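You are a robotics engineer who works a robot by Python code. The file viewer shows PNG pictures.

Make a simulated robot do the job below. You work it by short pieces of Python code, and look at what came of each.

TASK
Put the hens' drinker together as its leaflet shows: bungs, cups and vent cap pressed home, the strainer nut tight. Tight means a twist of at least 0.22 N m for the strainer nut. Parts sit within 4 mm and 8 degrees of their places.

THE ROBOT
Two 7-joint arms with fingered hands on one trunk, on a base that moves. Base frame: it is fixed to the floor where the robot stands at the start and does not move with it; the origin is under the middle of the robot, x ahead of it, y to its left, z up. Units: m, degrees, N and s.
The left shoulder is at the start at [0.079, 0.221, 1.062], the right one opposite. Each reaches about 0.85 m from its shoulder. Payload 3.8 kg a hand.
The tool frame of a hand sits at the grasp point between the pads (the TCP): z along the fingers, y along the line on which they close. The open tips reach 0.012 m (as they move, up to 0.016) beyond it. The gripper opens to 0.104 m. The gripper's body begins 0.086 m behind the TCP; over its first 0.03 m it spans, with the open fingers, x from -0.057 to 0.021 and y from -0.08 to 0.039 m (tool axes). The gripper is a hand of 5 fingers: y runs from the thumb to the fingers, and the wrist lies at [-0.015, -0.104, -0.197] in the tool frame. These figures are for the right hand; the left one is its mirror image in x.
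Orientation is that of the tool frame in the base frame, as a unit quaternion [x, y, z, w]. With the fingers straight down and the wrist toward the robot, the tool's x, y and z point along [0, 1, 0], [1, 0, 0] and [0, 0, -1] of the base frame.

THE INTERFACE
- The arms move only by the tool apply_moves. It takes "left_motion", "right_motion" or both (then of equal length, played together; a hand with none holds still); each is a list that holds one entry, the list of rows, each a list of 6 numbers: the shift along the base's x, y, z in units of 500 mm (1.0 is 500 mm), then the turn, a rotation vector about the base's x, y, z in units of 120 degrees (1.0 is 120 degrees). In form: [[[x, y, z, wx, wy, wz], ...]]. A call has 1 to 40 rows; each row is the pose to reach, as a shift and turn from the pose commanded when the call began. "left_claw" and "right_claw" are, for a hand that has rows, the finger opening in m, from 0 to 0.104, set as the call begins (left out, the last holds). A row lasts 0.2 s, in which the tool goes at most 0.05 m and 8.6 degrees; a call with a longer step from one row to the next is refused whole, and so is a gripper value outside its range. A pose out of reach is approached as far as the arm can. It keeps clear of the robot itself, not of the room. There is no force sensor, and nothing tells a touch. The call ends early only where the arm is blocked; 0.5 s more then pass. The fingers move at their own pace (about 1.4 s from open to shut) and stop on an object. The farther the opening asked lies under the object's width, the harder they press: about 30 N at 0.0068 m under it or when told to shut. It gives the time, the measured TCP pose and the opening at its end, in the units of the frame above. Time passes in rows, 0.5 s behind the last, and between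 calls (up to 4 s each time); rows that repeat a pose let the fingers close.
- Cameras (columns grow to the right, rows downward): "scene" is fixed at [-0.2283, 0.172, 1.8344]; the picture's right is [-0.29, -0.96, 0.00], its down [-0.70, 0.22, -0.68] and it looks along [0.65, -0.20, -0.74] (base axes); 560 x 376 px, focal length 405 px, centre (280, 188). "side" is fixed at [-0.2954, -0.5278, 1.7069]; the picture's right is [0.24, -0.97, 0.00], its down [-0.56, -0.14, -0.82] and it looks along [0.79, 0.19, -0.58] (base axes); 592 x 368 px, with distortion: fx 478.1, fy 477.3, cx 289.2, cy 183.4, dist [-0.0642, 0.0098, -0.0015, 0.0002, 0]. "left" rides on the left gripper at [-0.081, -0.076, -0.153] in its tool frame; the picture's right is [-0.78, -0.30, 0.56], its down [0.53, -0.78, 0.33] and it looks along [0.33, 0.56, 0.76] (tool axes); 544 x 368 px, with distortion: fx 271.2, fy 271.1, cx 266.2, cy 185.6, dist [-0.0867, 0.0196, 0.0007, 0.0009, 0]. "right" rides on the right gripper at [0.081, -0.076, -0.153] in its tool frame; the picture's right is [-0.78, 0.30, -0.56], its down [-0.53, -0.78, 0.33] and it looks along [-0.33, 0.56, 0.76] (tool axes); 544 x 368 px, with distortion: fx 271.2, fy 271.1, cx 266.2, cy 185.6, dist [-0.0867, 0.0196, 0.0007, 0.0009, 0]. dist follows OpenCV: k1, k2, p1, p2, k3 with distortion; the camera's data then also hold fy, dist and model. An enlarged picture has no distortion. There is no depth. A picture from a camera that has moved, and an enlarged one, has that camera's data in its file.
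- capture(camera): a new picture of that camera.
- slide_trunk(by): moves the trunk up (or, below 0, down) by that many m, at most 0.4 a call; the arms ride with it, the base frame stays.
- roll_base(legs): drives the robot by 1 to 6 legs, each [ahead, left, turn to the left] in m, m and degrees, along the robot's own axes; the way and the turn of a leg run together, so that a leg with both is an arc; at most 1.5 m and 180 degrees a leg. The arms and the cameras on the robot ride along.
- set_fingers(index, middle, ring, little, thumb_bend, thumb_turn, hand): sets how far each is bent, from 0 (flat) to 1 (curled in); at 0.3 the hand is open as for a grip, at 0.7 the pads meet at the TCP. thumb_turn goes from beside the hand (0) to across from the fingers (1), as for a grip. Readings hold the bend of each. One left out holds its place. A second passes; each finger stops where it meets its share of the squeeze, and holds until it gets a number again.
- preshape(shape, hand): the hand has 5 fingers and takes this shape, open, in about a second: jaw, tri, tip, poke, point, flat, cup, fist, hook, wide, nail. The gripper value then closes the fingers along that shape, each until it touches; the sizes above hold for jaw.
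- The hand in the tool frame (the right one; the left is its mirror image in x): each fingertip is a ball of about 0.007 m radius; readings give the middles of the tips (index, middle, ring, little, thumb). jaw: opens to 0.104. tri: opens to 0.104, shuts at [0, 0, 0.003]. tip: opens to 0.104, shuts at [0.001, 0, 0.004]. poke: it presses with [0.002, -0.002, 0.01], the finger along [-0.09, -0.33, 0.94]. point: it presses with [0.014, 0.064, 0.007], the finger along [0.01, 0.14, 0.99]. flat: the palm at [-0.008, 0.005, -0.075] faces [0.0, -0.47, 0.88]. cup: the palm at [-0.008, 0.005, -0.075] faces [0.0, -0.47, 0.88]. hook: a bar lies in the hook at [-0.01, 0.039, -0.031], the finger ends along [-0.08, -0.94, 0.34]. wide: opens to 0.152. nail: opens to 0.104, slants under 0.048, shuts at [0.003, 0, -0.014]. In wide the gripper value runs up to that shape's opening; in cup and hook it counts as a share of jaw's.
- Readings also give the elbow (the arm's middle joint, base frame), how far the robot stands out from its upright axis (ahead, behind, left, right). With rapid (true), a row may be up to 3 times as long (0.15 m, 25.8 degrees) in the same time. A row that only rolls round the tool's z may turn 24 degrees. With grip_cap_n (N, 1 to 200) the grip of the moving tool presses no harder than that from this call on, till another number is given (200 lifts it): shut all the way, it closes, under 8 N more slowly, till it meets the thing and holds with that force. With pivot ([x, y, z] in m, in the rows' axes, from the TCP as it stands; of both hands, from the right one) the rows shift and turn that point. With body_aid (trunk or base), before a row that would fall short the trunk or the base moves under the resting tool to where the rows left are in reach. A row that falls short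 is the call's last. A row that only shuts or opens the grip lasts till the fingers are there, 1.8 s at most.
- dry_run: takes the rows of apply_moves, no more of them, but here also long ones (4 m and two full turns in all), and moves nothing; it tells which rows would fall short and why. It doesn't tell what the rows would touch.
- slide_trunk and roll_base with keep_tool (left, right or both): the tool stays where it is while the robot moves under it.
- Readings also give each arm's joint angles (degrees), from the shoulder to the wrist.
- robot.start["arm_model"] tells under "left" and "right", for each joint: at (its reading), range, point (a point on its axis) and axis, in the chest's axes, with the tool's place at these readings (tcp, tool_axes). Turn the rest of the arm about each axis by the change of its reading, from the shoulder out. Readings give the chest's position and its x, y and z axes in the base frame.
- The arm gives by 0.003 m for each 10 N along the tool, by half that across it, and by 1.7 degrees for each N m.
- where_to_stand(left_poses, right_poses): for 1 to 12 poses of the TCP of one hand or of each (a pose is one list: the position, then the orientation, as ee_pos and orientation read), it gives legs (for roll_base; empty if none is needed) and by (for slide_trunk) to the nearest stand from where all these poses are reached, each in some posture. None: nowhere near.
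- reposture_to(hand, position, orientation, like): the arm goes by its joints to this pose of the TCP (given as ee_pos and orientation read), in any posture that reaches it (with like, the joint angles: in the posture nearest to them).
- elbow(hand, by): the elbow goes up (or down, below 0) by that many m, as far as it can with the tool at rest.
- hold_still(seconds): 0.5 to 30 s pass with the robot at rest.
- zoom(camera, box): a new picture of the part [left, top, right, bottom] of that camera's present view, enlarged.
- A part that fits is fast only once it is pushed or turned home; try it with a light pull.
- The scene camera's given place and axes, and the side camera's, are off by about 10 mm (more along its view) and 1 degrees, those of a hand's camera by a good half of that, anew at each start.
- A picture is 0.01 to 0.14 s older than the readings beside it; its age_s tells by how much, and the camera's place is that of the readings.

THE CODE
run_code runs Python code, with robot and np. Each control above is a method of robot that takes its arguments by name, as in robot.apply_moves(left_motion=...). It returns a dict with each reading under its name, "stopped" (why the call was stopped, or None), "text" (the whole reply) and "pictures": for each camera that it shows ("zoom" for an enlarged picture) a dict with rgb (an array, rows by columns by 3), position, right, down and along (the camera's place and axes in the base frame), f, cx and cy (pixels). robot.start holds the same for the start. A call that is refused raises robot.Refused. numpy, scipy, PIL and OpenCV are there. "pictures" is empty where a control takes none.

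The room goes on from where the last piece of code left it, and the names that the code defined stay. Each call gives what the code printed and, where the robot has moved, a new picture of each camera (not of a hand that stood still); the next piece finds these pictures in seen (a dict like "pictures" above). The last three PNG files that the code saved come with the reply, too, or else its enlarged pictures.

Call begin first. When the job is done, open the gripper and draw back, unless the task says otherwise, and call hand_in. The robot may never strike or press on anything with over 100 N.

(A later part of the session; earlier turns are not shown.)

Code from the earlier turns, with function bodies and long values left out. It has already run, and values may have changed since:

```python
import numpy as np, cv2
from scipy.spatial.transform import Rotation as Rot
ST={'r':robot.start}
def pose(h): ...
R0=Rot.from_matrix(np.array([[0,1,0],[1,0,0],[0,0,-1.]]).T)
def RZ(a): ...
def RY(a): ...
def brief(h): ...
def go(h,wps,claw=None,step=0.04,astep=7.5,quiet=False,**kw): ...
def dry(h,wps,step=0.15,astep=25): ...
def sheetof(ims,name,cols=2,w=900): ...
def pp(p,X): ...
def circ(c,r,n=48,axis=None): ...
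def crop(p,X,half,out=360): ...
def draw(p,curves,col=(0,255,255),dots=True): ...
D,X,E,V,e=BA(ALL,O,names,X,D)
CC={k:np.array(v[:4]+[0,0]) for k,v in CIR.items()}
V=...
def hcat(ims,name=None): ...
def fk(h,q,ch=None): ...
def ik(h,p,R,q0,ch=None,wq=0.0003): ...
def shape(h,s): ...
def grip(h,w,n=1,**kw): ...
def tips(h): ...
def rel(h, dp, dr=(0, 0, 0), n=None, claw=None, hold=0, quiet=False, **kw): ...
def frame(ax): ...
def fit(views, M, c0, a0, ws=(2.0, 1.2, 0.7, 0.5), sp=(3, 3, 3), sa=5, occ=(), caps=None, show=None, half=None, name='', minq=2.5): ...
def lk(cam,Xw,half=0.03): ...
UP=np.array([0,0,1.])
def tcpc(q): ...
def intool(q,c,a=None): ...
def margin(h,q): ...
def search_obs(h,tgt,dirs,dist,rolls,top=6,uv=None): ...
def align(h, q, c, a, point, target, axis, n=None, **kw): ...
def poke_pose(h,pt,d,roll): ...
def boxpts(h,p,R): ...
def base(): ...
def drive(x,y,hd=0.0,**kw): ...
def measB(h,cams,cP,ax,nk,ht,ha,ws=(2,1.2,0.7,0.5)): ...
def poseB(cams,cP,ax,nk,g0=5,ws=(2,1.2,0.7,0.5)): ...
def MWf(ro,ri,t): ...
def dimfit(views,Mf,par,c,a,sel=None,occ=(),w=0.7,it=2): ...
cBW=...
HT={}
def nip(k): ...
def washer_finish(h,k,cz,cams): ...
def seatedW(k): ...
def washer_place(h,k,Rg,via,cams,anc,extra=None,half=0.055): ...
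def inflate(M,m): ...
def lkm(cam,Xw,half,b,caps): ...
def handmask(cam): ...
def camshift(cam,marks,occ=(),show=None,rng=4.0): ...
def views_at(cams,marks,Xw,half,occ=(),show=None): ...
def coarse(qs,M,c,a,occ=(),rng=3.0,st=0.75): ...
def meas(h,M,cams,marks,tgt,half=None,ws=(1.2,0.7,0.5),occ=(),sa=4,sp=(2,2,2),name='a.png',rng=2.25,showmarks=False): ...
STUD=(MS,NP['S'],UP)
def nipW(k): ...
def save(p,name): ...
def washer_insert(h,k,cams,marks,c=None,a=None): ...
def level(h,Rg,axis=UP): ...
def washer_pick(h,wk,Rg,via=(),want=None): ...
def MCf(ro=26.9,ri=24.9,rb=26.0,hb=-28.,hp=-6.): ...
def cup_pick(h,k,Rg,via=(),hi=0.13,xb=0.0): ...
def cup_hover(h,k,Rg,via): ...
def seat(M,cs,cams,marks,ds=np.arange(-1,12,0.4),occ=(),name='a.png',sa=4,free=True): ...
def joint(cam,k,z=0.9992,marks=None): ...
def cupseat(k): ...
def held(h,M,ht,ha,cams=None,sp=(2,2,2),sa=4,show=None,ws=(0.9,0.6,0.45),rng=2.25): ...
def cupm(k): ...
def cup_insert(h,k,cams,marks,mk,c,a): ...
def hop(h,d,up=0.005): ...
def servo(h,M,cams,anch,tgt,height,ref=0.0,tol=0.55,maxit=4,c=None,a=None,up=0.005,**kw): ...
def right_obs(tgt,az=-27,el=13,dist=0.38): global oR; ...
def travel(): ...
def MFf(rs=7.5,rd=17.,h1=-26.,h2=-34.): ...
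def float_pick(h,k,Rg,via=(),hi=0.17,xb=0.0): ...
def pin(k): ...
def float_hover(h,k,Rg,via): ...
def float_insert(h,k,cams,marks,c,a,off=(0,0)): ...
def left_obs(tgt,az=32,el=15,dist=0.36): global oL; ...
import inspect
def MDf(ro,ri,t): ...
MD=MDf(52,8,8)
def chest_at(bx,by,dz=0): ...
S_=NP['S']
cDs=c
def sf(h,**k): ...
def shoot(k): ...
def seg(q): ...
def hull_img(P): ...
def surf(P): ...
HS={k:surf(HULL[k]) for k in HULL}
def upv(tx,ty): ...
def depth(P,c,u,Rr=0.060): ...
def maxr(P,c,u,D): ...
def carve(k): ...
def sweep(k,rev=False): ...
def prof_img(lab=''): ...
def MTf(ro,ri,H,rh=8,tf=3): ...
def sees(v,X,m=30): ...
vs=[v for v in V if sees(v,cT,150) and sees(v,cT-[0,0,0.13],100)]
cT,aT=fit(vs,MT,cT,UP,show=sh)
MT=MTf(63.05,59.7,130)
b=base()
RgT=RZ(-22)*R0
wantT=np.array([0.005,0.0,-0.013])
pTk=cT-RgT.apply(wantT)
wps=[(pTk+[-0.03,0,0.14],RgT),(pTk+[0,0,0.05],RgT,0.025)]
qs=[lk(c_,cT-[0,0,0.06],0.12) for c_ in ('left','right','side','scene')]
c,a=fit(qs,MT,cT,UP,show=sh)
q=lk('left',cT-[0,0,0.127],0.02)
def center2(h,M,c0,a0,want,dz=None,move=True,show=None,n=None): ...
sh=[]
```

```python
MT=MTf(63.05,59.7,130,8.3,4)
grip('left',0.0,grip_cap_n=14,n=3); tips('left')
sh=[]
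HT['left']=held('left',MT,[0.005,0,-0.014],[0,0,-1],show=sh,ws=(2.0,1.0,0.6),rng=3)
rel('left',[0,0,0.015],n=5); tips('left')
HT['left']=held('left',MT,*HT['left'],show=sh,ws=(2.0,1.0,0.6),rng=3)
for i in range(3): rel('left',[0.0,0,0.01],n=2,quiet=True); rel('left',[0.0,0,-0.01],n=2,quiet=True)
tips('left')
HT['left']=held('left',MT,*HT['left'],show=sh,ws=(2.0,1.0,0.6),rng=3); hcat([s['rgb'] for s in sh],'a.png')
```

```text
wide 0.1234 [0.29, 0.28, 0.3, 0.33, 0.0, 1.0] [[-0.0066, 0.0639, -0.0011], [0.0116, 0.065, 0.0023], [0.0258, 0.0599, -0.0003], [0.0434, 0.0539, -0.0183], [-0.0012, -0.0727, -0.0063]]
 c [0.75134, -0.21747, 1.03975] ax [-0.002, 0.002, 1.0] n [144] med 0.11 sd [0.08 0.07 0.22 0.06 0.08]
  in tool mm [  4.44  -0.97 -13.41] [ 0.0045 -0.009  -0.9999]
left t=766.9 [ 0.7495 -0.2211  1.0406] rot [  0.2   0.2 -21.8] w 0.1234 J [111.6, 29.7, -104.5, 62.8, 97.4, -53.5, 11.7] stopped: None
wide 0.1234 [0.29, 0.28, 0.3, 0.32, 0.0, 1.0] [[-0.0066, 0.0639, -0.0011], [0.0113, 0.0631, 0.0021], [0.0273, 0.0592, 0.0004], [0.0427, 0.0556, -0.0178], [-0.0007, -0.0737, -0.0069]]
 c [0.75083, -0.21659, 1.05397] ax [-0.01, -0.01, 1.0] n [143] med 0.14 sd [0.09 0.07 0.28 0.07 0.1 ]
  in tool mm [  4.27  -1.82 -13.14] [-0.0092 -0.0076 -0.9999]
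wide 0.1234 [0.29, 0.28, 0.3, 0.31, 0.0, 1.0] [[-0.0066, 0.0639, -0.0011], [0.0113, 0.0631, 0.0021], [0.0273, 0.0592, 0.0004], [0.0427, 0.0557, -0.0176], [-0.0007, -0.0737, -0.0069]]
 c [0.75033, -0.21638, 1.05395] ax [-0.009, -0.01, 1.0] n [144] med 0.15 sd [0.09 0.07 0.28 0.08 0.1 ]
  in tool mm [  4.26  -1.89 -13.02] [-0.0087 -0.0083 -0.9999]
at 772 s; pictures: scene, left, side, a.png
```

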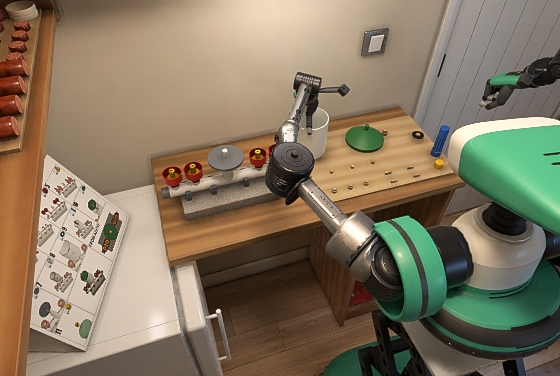

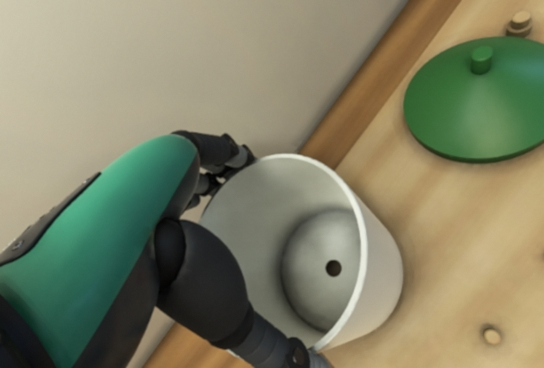

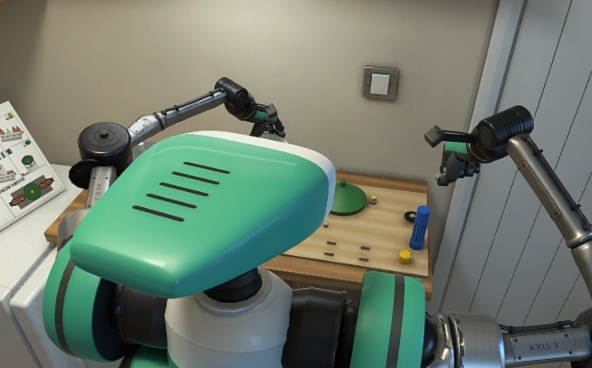

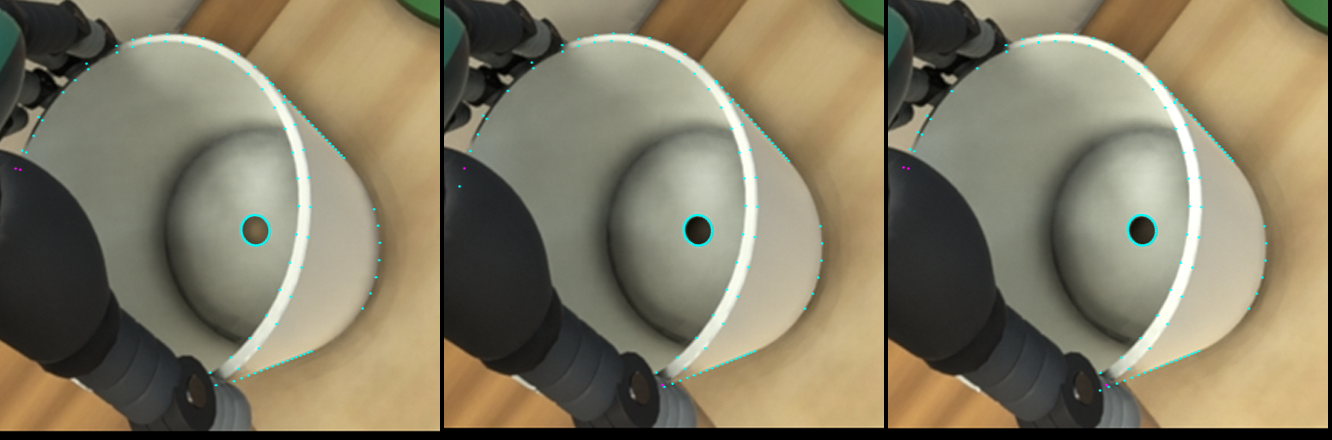

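```python
p,R=pose('left'); Rg=level('left',RZ(-22)*R0)
wps=[(p+[-0.005,0,0.05],Rg,0.015),([0.70,-0.22,1.18],Rg,0.025),([0.64,-0.21,1.235],Rg,0.025)]
dry('left',wps); go('left',wps); tips('left'); print(ST['r']['left_elbow'])
drive(0.03,-0.18); tips('left'); print(ST['r']['left_elbow'])
sh=[]; HT['left']=held('left',MT,*HT['left'],show=sh,ws=(2.0,1.0,0.6),rng=3)
Rg=level('left',RZ(-25)*R0); pT=S_+[0,0,0.130+0.020]-Rg.apply(HT['left'][0])
go('left',[(pT+[0,0,0.012],Rg,0.02),(pT,Rg,0.006)]); print(ST['r']['left_elbow'])
oR=search_obs('right',S_+[0,0,0.04],[(-45,0),(-40,3),(-50,0)],0.38,[-55,-70])[0]
```

```text
every row is in reach
left fingertips at the last pose, as now bent (base frame): [[0.698, -0.239, 1.235], [0.703, -0.223, 1.232], [0.705, -0.207, 1.234], [0.709, -0.191, 1.252], [0.572, -0.183, 1.242]]
left t=774.8 [ 0.6395 -0.2099  1.2352] rot [ -0.2   0.5 -22.3] w 0.1234 J [131.6, 40.1, -97.9, 78.7, 102.9, -74.8, 18.2] stopped: None
wide 0.1234 [0.29, 0.28, 0.3, 0.31, 0.0, 1.0] [[-0.0064, 0.0621, 0.0004], [0.0113, 0.0631, 0.0021], [0.0273, 0.0592, 0.0004], [0.0427, 0.0557, -0.0176], [-0.0007, -0.0737, -0.0069]]
[0.3032, 0.0234, 1.3122]
base [0.0246, -0.1707, 0.2] None L [0.6071, -0.0174, 1.2353] R [0.4696, -0.4719, 1.16]
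wide 0.1234 [0.29, 0.28, 0.3, 0.31, 0.0, 1.0] [[-0.0064, 0.0621, 0.0004], [0.0113, 0.0631, 0.0021], [0.0273, 0.0592, 0.0004], [0.0427, 0.0557, -0.0176], [-0.0007, -0.0737, -0.0069]]
[0.2658, 0.2188, 1.311]
 c [0.60747, -0.01406, 1.24702] ax [-0.001, -0.002, 1.0] n [147] med 0.28 sd [0.07 0.08 0.22 0.08 0.08]
  in tool mm [  4.21  -1.93 -12.39] [-0.0059 -0.0102 -0.9999]
left t=778.7 [0.635  0.0754 1.22  ] rot [ -0.3   0.7 -24.9] w 0.1222 J [127.6, 44.9, -96.9, 68.7, 105.7, -75.6, 0.5] stopped: None
[0.2659, 0.2345, 1.2925]
0 m25 az-50 el0 roll-55 [ 0.5644 -0.1325  1.1286] [ 61.  44. -53. 119.  39. -23.   8.] zmin 1.085 near 0.201 elbow [ 0.27 -0.58  1.06] turn 73
1 m23 az-50 el0 roll-70 [ 0.5614 -0.1301  1.1491] [ 67.  44. -57. 121.  37. -25.   0.] zmin 1.105 near 0.201 elbow [ 0.28 -0.58  1.08] turn 81
2 m19 az-45 el0 roll-55 [ 0.5463 -0.1254  1.1286] [ 59.  42. -53. 125.  22. -31.  23.] zmin 1.085 near 0.201 elbow [ 0.27 -0.57  1.05] turn 70
3 m18 az-45 el0 roll-70 [ 0.5436 -0.1227  1.1491] [ 66.  42. -57. 126.  22. -35.  13.] zmin 1.105 near 0.201 elbow [ 0.28 -0.57  1.07] turn 78
4 m15 az-40 el3 roll-55 [ 0.5293 -0.1164  1.1395] [ 68.  41. -60. 129.  16. -44.  35.] zmin 1.099 near 0.201 elbow [ 0.29 -0.56  1.07] turn 65
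5 m15 az-40 el3 roll-70 [ 0.5276 -0.1128  1.16  ] [ 74.  40. -62. 129.  18. -47.  21.] zmin 1.118 near 0.201 elbow [ 0.3  -0.56  1.1 ] turn 74
at 779 s; pictures: scene, right, left, side, 2637_zoom.png
```

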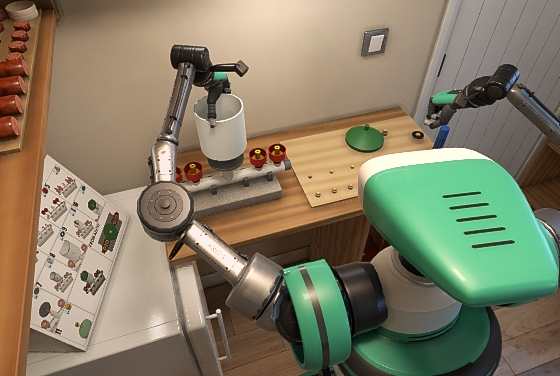

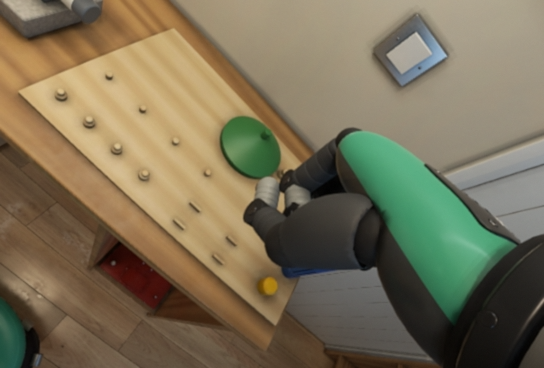

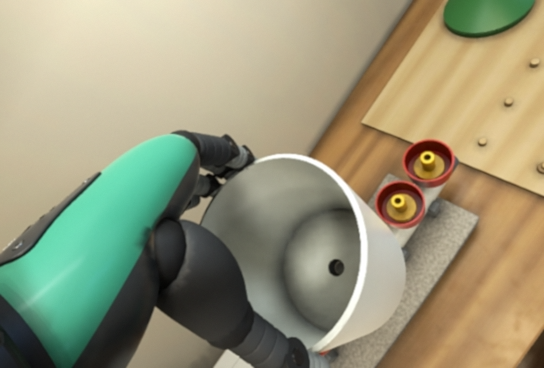

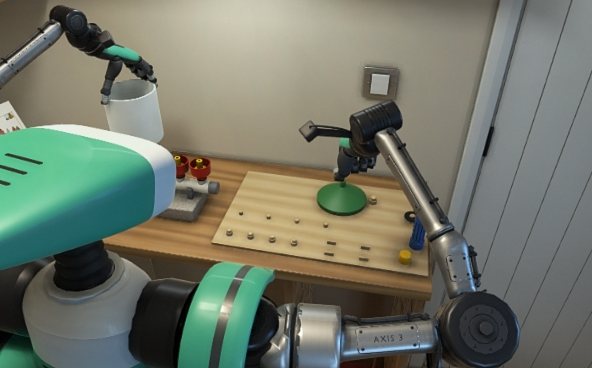

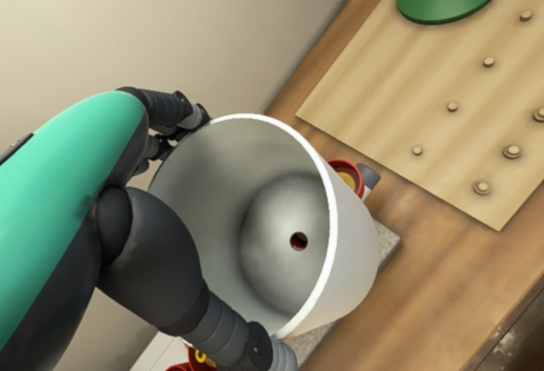

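```python
go('right',[([0.47,-0.3,1.16],RZ(30)*RY(-20)*R0),(oR[4]+[-0.02,-0.04,0.03],oR[5]),(oR[4],oR[5],0.02)])
DISC=(MD,cDs.copy(),UP)
cams=('left','right','scene'); marks=[STUD,DISC,cupm('N3'),cupm('N4')]
qa,c,a=meas('left',MT,cams,marks,S_,rng=3,showmarks=True)
print('hole-stud mm',((c-a*0.130-S_)*1000).round(2))
q=lk('right',S_,0.05); save(crop(q,S_-[0,0,0.01],0.07,700),'b.png')
```

```text
right t=782.3 [ 0.5638 -0.1324  1.1275] rot [  4.6 -59.9  57.6] w 0.0956 J [71.0, 47.9, -65.1, 119.0, 26.3, -18.4, 27.2] stopped: None
 c [0.63597, 0.08013, 1.23327] ax [0.01, 0.015, 1.0] n [146, 81, 134] med 0.31 sd [0.09 0.07 0.1  0.06 0.06]
 in tool [  4.3   -2.28 -12.46] part-target mm [ -0.76   2.08 148.97] tilt [0.6 0.9]
hole-stud mm [-2.02  0.13 18.99]
at 782 s; pictures: scene, right, side, a.png, b.png
```

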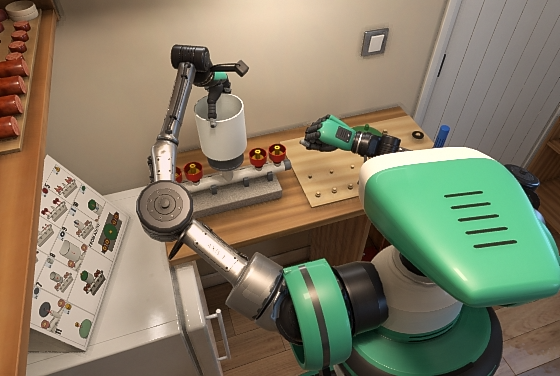

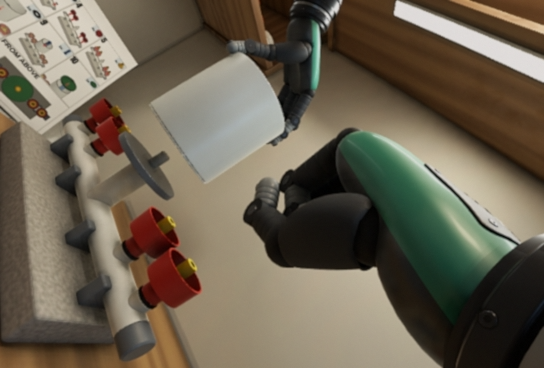

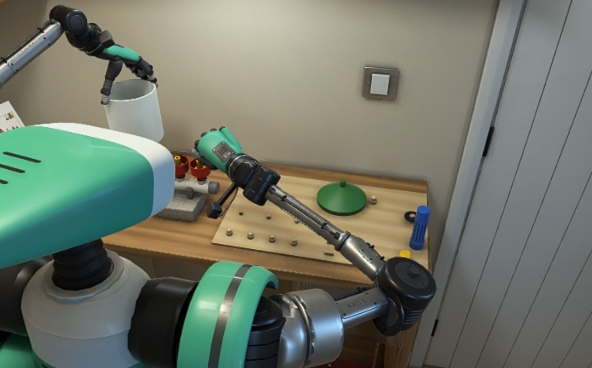

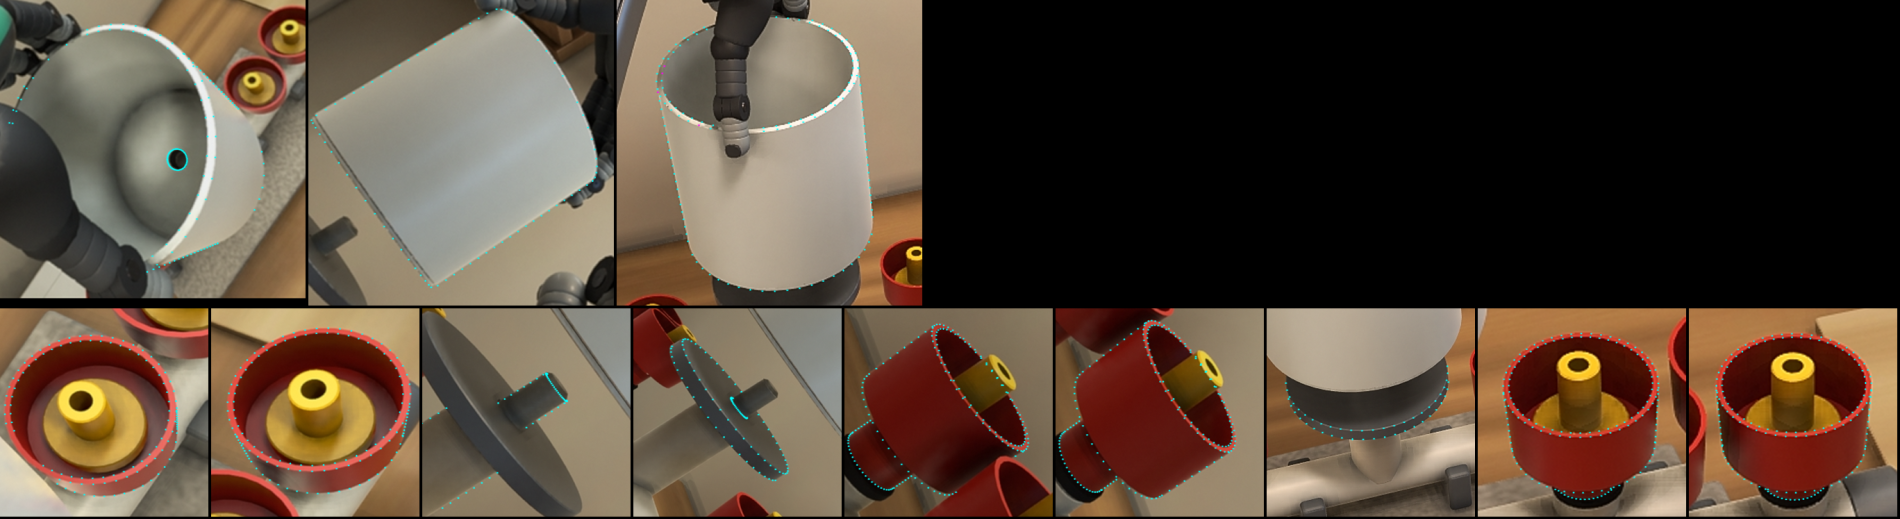

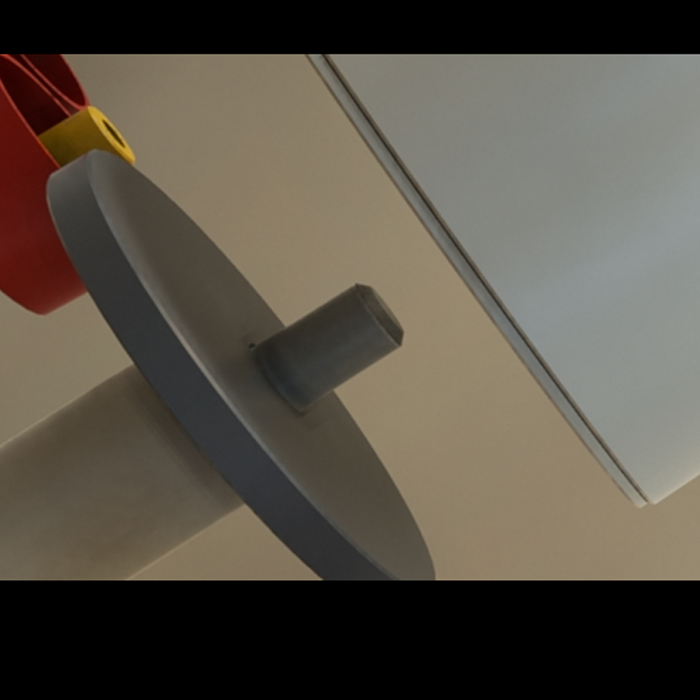

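```python
MT=MTf(63.05,59.7,130,8.3,3)
MTb=dict(MT); MTb['edges']=[('s',63.05,-126,63.05,-70),('c',62.8,-129.8),('c',8.3,-127)]; MTb['mid']=-115; MTb['half']=0.07
align('left',qa[0],c,a,c-a*0.130,S_+[0,0,0.004],UP)
marks=[STUD,DISC,cupm('N3'),cupm('N4')]
def tank_meas():
    qa,c,a=meas('left',MT,cams,marks,S_,rng=2.25)
    print('   full: hole-stud mm',((c-a*0.130-S_)*1000).round(2))
    qb=views_at(cams,marks,c-a*0.115,0.085,occ=[(inflate(MT,2.5),c,a)]); sh=[]
    c2,a2=fit(qb,MTb,c,a,ws=(1.2,0.7,0.5),sa=0.5,show=sh,minq=1.5,occ=marks)
    e=(c2-a2*0.130-S_)*1000; print('   low: hole-stud mm',e.round(2))
    x,b_=camshift('left',marks,[(inflate(MT,2.5),c,a)]); q=lkm('left',S_,0.02,b_,[]); q['position']=q['position']+x/1000
    q=crop(q,S_+[0,0,0.004],0.014,440); q['rgb']=(255*(q['rgb']/255.)**0.55).astype(np.uint8)
    q=draw(q,[circ(c2-a2*0.127,0.0083)]); q=draw(q,[circ(S_,0.0063),circ(S_-[0,0,0.0013],0.0075)],(255,255,0))
    hcat([s['rgb'] for s in sh]+[q['rgb']],'b.png'); return qa,c,a,e
qa,c,a,e=tank_meas()
```

```text
move mm [  0.88  -1.89 -15.04] deg [ 0.86 -0.56  0.  ]
left t=783.3 [0.6371 0.074  1.2059] rot [  0.6   0.4 -24.9] w 0.1225 J [126.2, 46.0, -97.4, 71.8, 104.0, -73.6, 1.6] stopped: None
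 c [0.63673, 0.07835, 1.21806] ax [0.005, -0.004, 1.0] n [146, 79, 137] med 0.23 sd [0.07 0.05 0.1  0.07 0.05]
 in tool [  4.02  -2.27 -12.57] part-target mm [  0.     0.3  133.76] tilt [ 0.3 -0.2]
   full: hole-stud mm [-0.65  0.83  3.76]
 c [0.63683, 0.07826, 1.21877] ax [0.006, -0.004, 1.0] n [98, 61, 61] med 0.15 sd [0.24 0.23 0.14 0.14 0.13]
   low: hole-stud mm [-0.64  0.75  4.48]
at 783 s; pictures: scene, left, side, a.png, b.png
```

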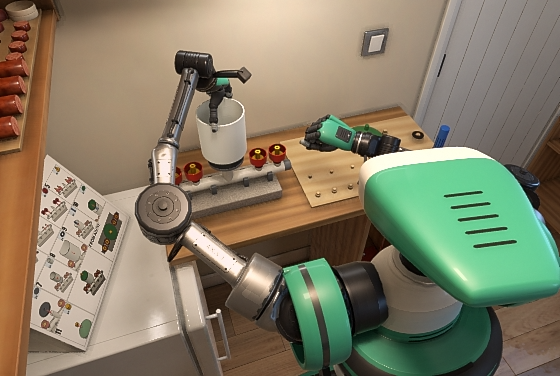

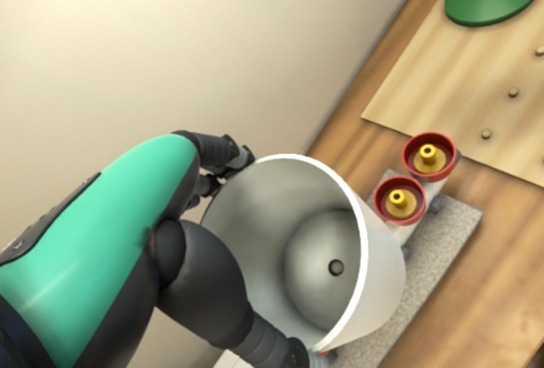

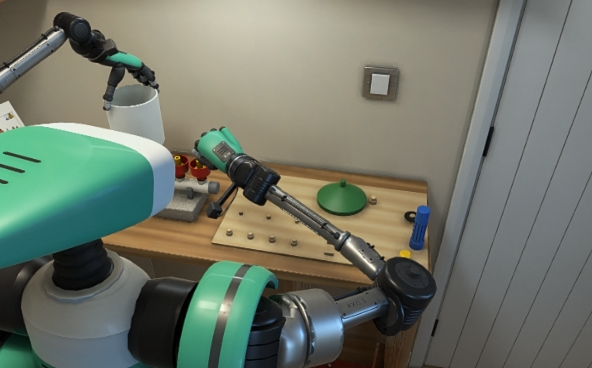

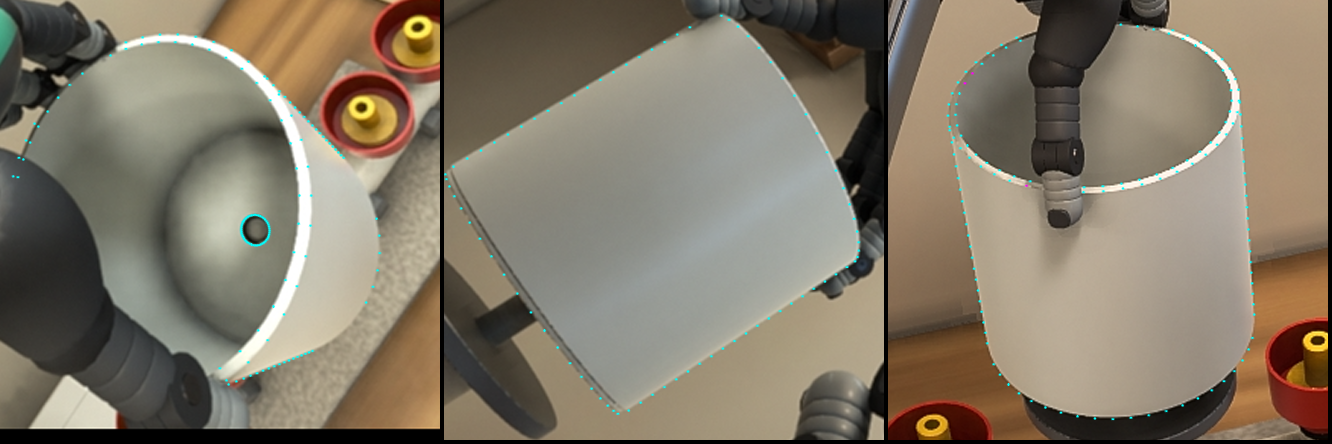

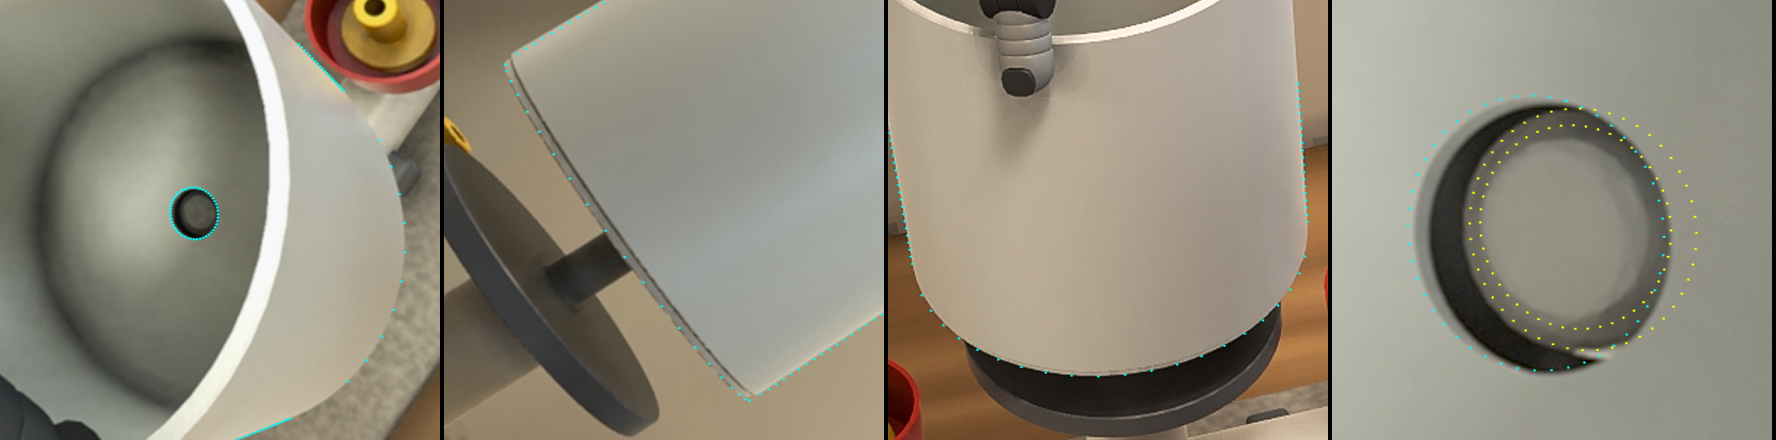

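```python
hop('left',np.array([0.0010,-0.0006,-0.0012]),0.004)
qa,c,a,e=tank_meas()
if np.linalg.norm(e[:2]-[0.35,0.1])<1.0:
    rel('left',[0,0,-0.012],n=7); tips('left')
    qa,c,a=meas('left',MT,cams,marks,S_,rng=2.25); print('   full: hole-stud mm',((c-a*0.130-S_)*1000).round(2))
```

```text
c [0.63818, 0.07764, 1.217] ax [0.002, -0.004, 1.0] n [147, 78, 137] med 0.28 sd [0.07 0.07 0.1  0.06 0.06]
 in tool [  4.33  -2.28 -12.41] part-target mm [  1.45  -0.41 132.7 ] tilt [ 0.1 -0.2]
   full: hole-stud mm [1.18 0.08 2.7 ]
 c [0.63825, 0.07758, 1.21694] ax [0.004, -0.004, 1.0] n [98, 60, 61] med 0.16 sd [0.23 0.22 0.14 0.13 0.12]
   low: hole-stud mm [1.   0.07 2.65]
left t=786.2 [0.639  0.0737 1.1939] rot [  0.7   0.3 -24.9] w 0.1225 J [124.9, 46.8, -97.3, 73.1, 103.1, -72.2, 2.1] stopped: None
wide 0.1225 [0.29, 0.28, 0.31, 0.31, 0.0, 1.0] [[-0.0064, 0.0621, 0.0004], [0.0117, 0.0616, 0.0028], [0.0276, 0.0585, 0.0006], [0.0427, 0.0557, -0.0176], [-0.0007, -0.0737, -0.0069]]
 c [0.63824, 0.07827, 1.20586] ax [-0.002, 0.001, 1.0] n [133, 78, 139] med 0.32 sd [0.11 0.07 0.11 0.07 0.06]
 in tool [  4.26  -2.89 -12.34] part-target mm [  1.51   0.22 121.56] tilt [-0.1  0.1]
   full: hole-stud mm [ 1.71  0.08 -8.44]
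at 786 s; pictures: scene, left, side, b.png, a.png
```

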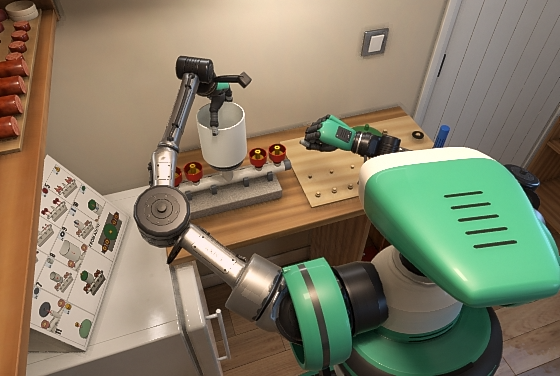

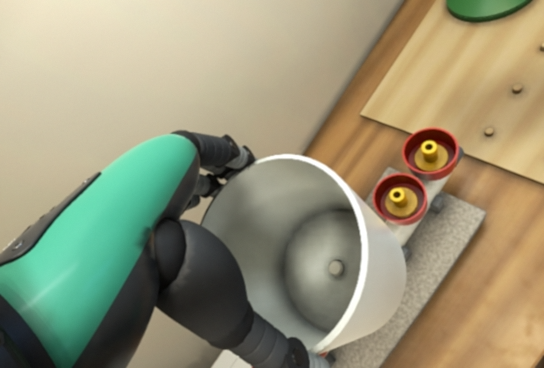

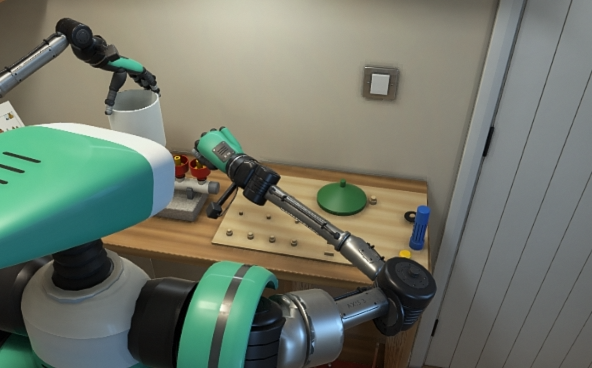

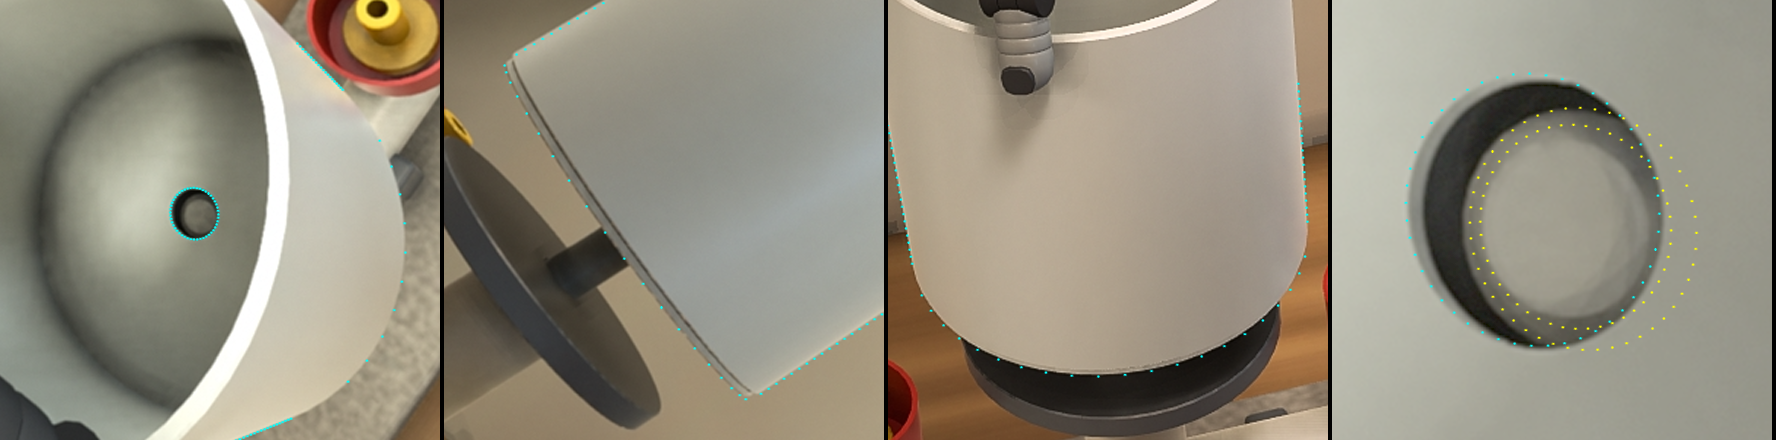

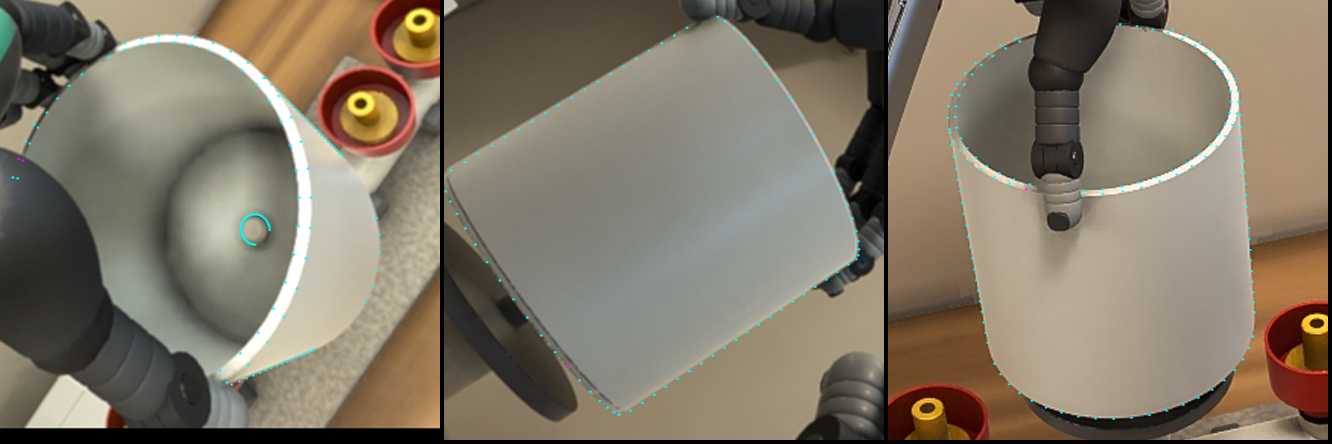

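```python
rel('left',[-0.0008,0,-0.0145],n=7); 
qa,c,a=meas('left',MT,cams,marks,S_,rng=2.25); e=(c-a*0.130-S_)*1000; print('   hole-stud mm',e.round(2))
if e[2]>-23.5: rel('left',[0,0,(-24.0-e[2])/1000],n=2)
grip('left',0.146); tips('left'); rel('left',[0,0,0.045],n=5)
c,a=seat(MT,np.r_[S_[:2],1.1903],cams,marks,ds=np.arange(-3,4,0.4)); cTs=c
```

```text
left t=788.0 [0.6372 0.0736 1.1795] rot [  0.6   0.2 -24.9] w 0.1225 J [123.6, 48.4, -97.4, 75.8, 102.1, -70.5, 3.1] stopped: None
 c [0.63719, 0.07789, 1.19057] ax [-0.004, 0.003, 1.0] n [122, 80, 139] med 0.24 sd [0.07 0.05 0.1  0.06 0.05]
 in tool [  4.27  -2.65 -11.65] part-target mm [  0.46  -0.16 106.27] tilt [-0.2  0.2]
   hole-stud mm [  1.02  -0.56 -23.73]
wide 0.1463 [0.17, 0.18, 0.15, 0.02, 0.0, 1.0] [[-0.0067, 0.08, -0.0119], [0.0113, 0.0805, -0.0102], [0.0268, 0.0802, -0.014], [0.0448, 0.0765, -0.0349], [0.0, -0.0806, -0.0117]]
left t=790.9 [0.6386 0.0734 1.2237] rot [  0.7   0.2 -24.9] w 0.1463 J [126.0, 44.4, -94.6, 68.6, 103.3, -76.0, 0.8] stopped: None
 scan best 1.00 mm, score 1.32 (median 1.12)
 c [0.63758, 0.07764, 1.19047] ax [-0.001, 0.002, 1.0] n [137, 82, 147] med 0.24 sd [0.06 0.06 0.08 0.05 0.06]
  off seat mm [ 0.85 -0.41  0.17] tilt [-0.1  0.1]
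at 791 s; pictures: scene, left, side, a.png
```

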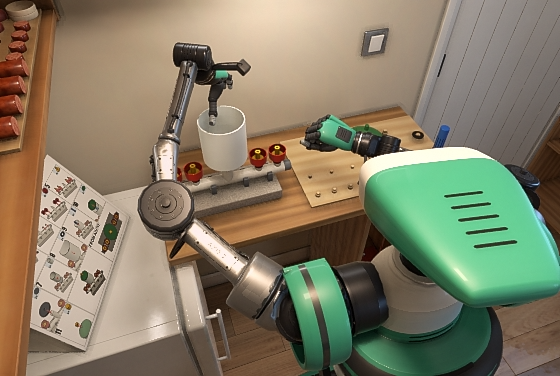

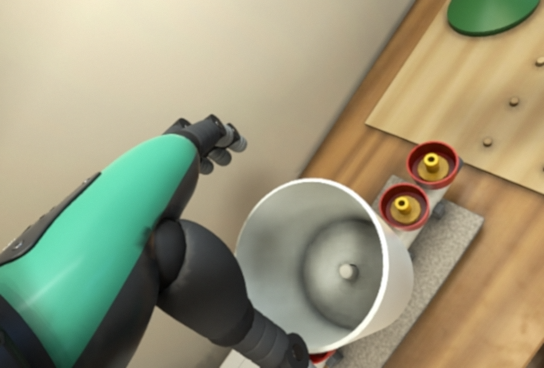

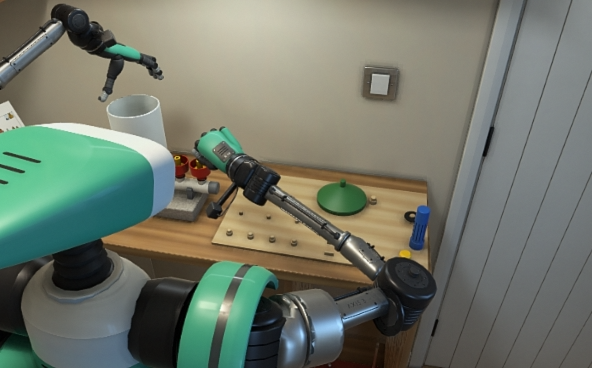

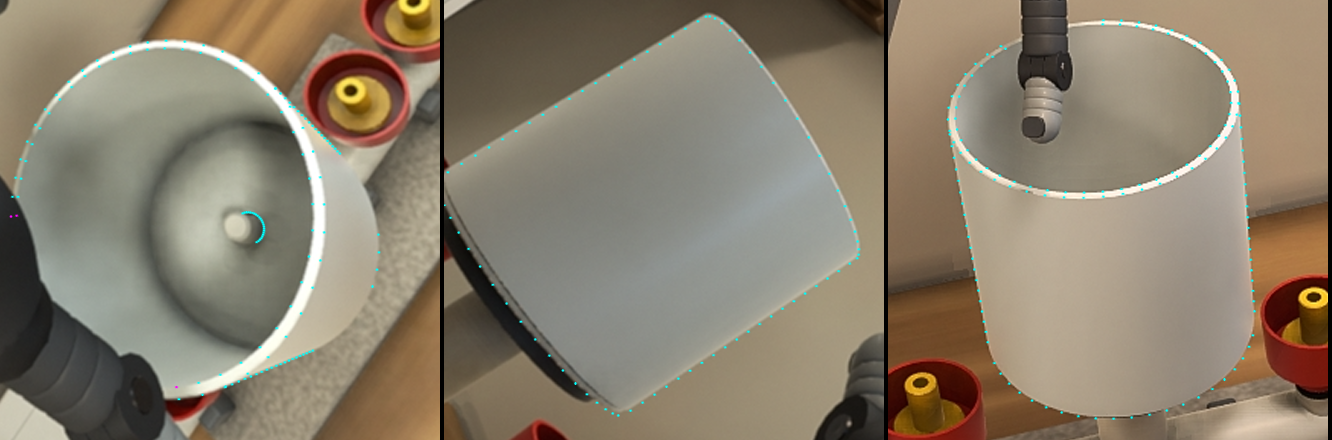

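```python
TANK=(MT,cTs.copy(),UP)
p,R=pose('left'); go('left',[(p+[0,0,0.02],None)]); shape('left','tip'); grip('left',0.052,grip_cap_n=5)
def travel():
    b=base()
    p,R=pose('right'); go('right',[(np.r_[p[0]-0.03,p[1]-0.05,max(1.15,p[2])],None),([b[0]+0.44,b[1]-0.3,max(1.16,p[2]-0.1)],RZ(15)*R0)],quiet=True)
    p,R=pose('left'); go('left',[(np.r_[p[:2],max(1.24,p[2])],None),([b[0]+0.46,b[1]+0.17,1.24],RZ(-25)*R0)],quiet=True)
travel(); tips('left')
def Rtilt(yaw,tx=2.5,ty=7.5):
    R=RZ(yaw)*R0; return Rot.align_vectors([UP],[R.apply(upv(tx,ty))])[0]*R
camb=np.array([[-0.081+i,-0.076+j,-0.153+k] for i in (-0.022,0.022) for j in (-0.022,0.022) for k in (-0.022,0.022)])
ch=chest_at(0.09,-0.62); q0=ST['r']['left_joint angles']
for yaw in (-40,-60,-75,-90):
    Rg=Rtilt(yaw); p=cBW-Rg.apply([0,0,0.002]); P=p+Rg.apply(np.vstack([HS['D'],camb]))
    dxy=np.maximum(np.linalg.norm(P[:,:2]-X['ST'][:2],axis=1)-0.015,0); dz=np.maximum(P[:,2]-X['ST'][2],0)
    q,ep,er=ik('left',p,Rg,q0,ch); print(yaw,'strainer clearance %.3f'%np.hypot(dxy,dz).min(),q,round(ep,4),margin('left',q),fk('left',q,ch)[2][3].round(3))
brief('left')
```

```text
left t=791.6 [0.6368 0.0722 1.2424] rot [  0.7   0.2 -25. ] w 0.1465 J [130.0, 42.5, -97.9, 65.7, 106.5, -76.9, -0.4] stopped: None
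tip 0.0514 [0.5, 0.93, 0.95, 0.96, 0.5, 1.0] [[0.0001, 0.0319, 0.0047], [0.0085, -0.0038, -0.047], [0.0248, -0.0076, -0.0543], [0.0371, -0.0073, -0.0607], [0.0, -0.034, 0.0023]]
-40 strainer clearance 0.022 [ 85.  21. -82.  76.  62. -60.  16.] 0.0 44.0 [ 0.413 -0.319  1.122]
-60 strainer clearance 0.021 [ 85.  21. -80.  71.  78. -56. -14.] 0.0 44.0 [ 0.413 -0.319  1.123]
-75 strainer clearance 0.029 [ 85.  19. -80.  64.  92. -58. -38.] 0.0 42.0 [ 0.416 -0.329  1.123]
-90 strainer clearance 0.047 [ 84.  15. -76.  54.  99. -66. -60.] 0.0 38.0 [ 0.419 -0.349  1.119]
left t=798.8 [0.4843 0.0018 1.2426] rot [  0.3   0.2 -24.9] w 0.0514 J [139.0, 57.7, -94.1, 106.1, 104.8, -80.9, 27.1] stopped: None
at 799 s; pictures: scene, right, left, side
```

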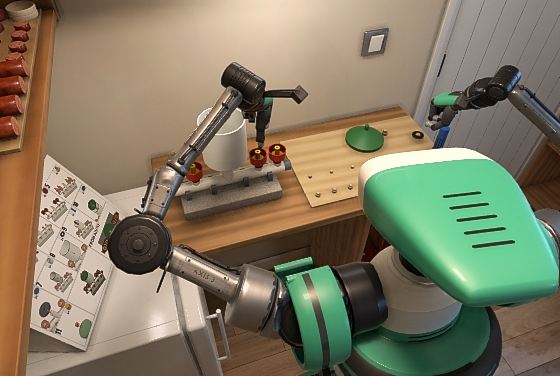

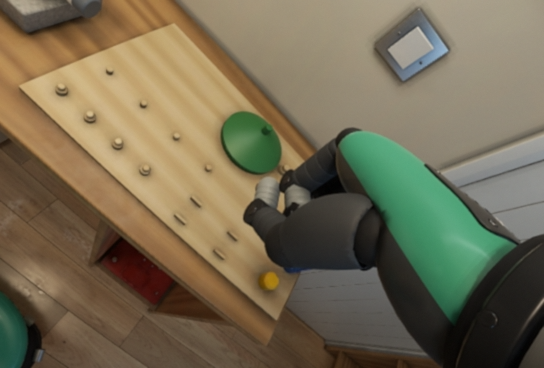

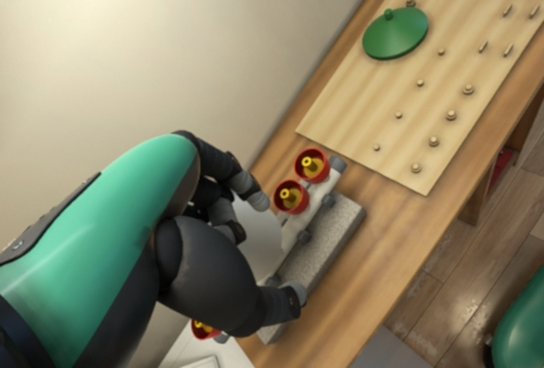

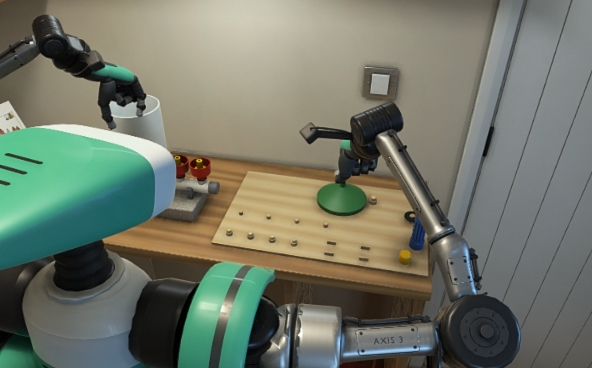

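```python
from scipy.spatial import cKDTree
HD=HS['D'][~((HS['D'][:,2]<-0.132)&(HS['D'][:,1]>-0.025))]
def capsule_pts(a,b,r,n=8):
    a=np.array(a,float);b=np.array(b,float);u,v,w=frame(b-a); return np.array([a+(b-a)*t+r*(np.cos(f)*u+np.sin(f)*v) for t in np.linspace(0,1,n) for f in np.linspace(0,6.283,10,endpoint=False)])
extraL=np.vstack([camb,[[-0.081,-0.076,-0.153]],capsule_pts([0.015,-0.06,-0.135],[0.015,-0.104,-0.197],0.04),capsule_pts([0.015,-0.104,-0.197],[0.015,-0.12,-0.23],0.045),capsule_pts([-0.081,-0.076,-0.153],[0.0,-0.1,-0.16],0.012)])
LP=np.vstack([HD[::3],extraL]); RPn=np.vstack([HD[HD[:,2]<-0.012][::12],extraL])*[-1,1,1]
def visfrac(cam,P,tree):
    n=0
    for p_ in P:
        d=cam-p_; t=(cTs[2]-p_[2])/d[2]; x=p_+d*t
        if np.linalg.norm(x[:2]-cTs[:2])>0.0585: continue
        L=p_+np.linspace(0.012,0.26,90)[:,None]*d/np.linalg.norm(d)
        if tree.query(L)[0].min()>0.003: n+=1
    return n/len(P)
for yawL in (-25,):
    RgW=Rtilt(yawL); pW=S_-RgW.apply([0,0,0.002]); LW=pW+RgW.apply(LP); tree=cKDTree(pW+RgW.apply(np.vstack([HD,extraL])))
    ring=circ(S_,0.008,12); ring2=circ(S_,0.021,16)
    for az in range(-170,-60,10):
        print(az,[ '%.1f/%.1f'%(visfrac(cam_,ring,tree),visfrac(cam_,ring2,tree)) for th in (14,17,20,23,26) for cam_ in [S_+0.33*np.array([np.sin(np.radians(th))*np.cos(np.radians(az)),np.sin(np.radians(th))*np.sin(np.radians(az)),np.cos(np.radians(th))])]])
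```

```text
-170 ['0.0/0.0', '0.0/0.0', '0.0/0.0', '0.0/0.0', '0.0/0.0']
-160 ['0.0/0.0', '0.0/0.0', '0.0/0.0', '0.0/0.1', '0.0/0.1']
-150 ['0.0/0.0', '0.0/0.0', '0.0/0.1', '0.0/0.2', '0.0/0.1']
-140 ['0.0/0.0', '0.0/0.0', '0.0/0.2', '0.0/0.2', '0.3/0.1']
-130 ['0.0/0.0', '0.0/0.1', '0.0/0.2', '0.2/0.3', '0.5/0.1']
-120 ['0.0/0.0', '0.0/0.1', '0.0/0.3', '0.2/0.2', '0.5/0.1']
-110 ['0.0/0.0', '0.0/0.2', '0.0/0.3', '0.2/0.3', '0.6/0.2']
-100 ['0.0/0.0', '0.0/0.1', '0.0/0.3', '0.1/0.4', '0.4/0.1']
-90 ['0.0/0.0', '0.0/0.0', '0.0/0.2', '0.0/0.3', '0.2/0.1']
-80 ['0.0/0.0', '0.0/0.0', '0.0/0.2', '0.0/0.3', '0.2/0.1']
-70 ['0.0/0.0', '0.0/0.0', '0.0/0.1', '0.0/0.2', '0.0/0.1']
at 799 s; pictures: none, as the robot has not moved
```

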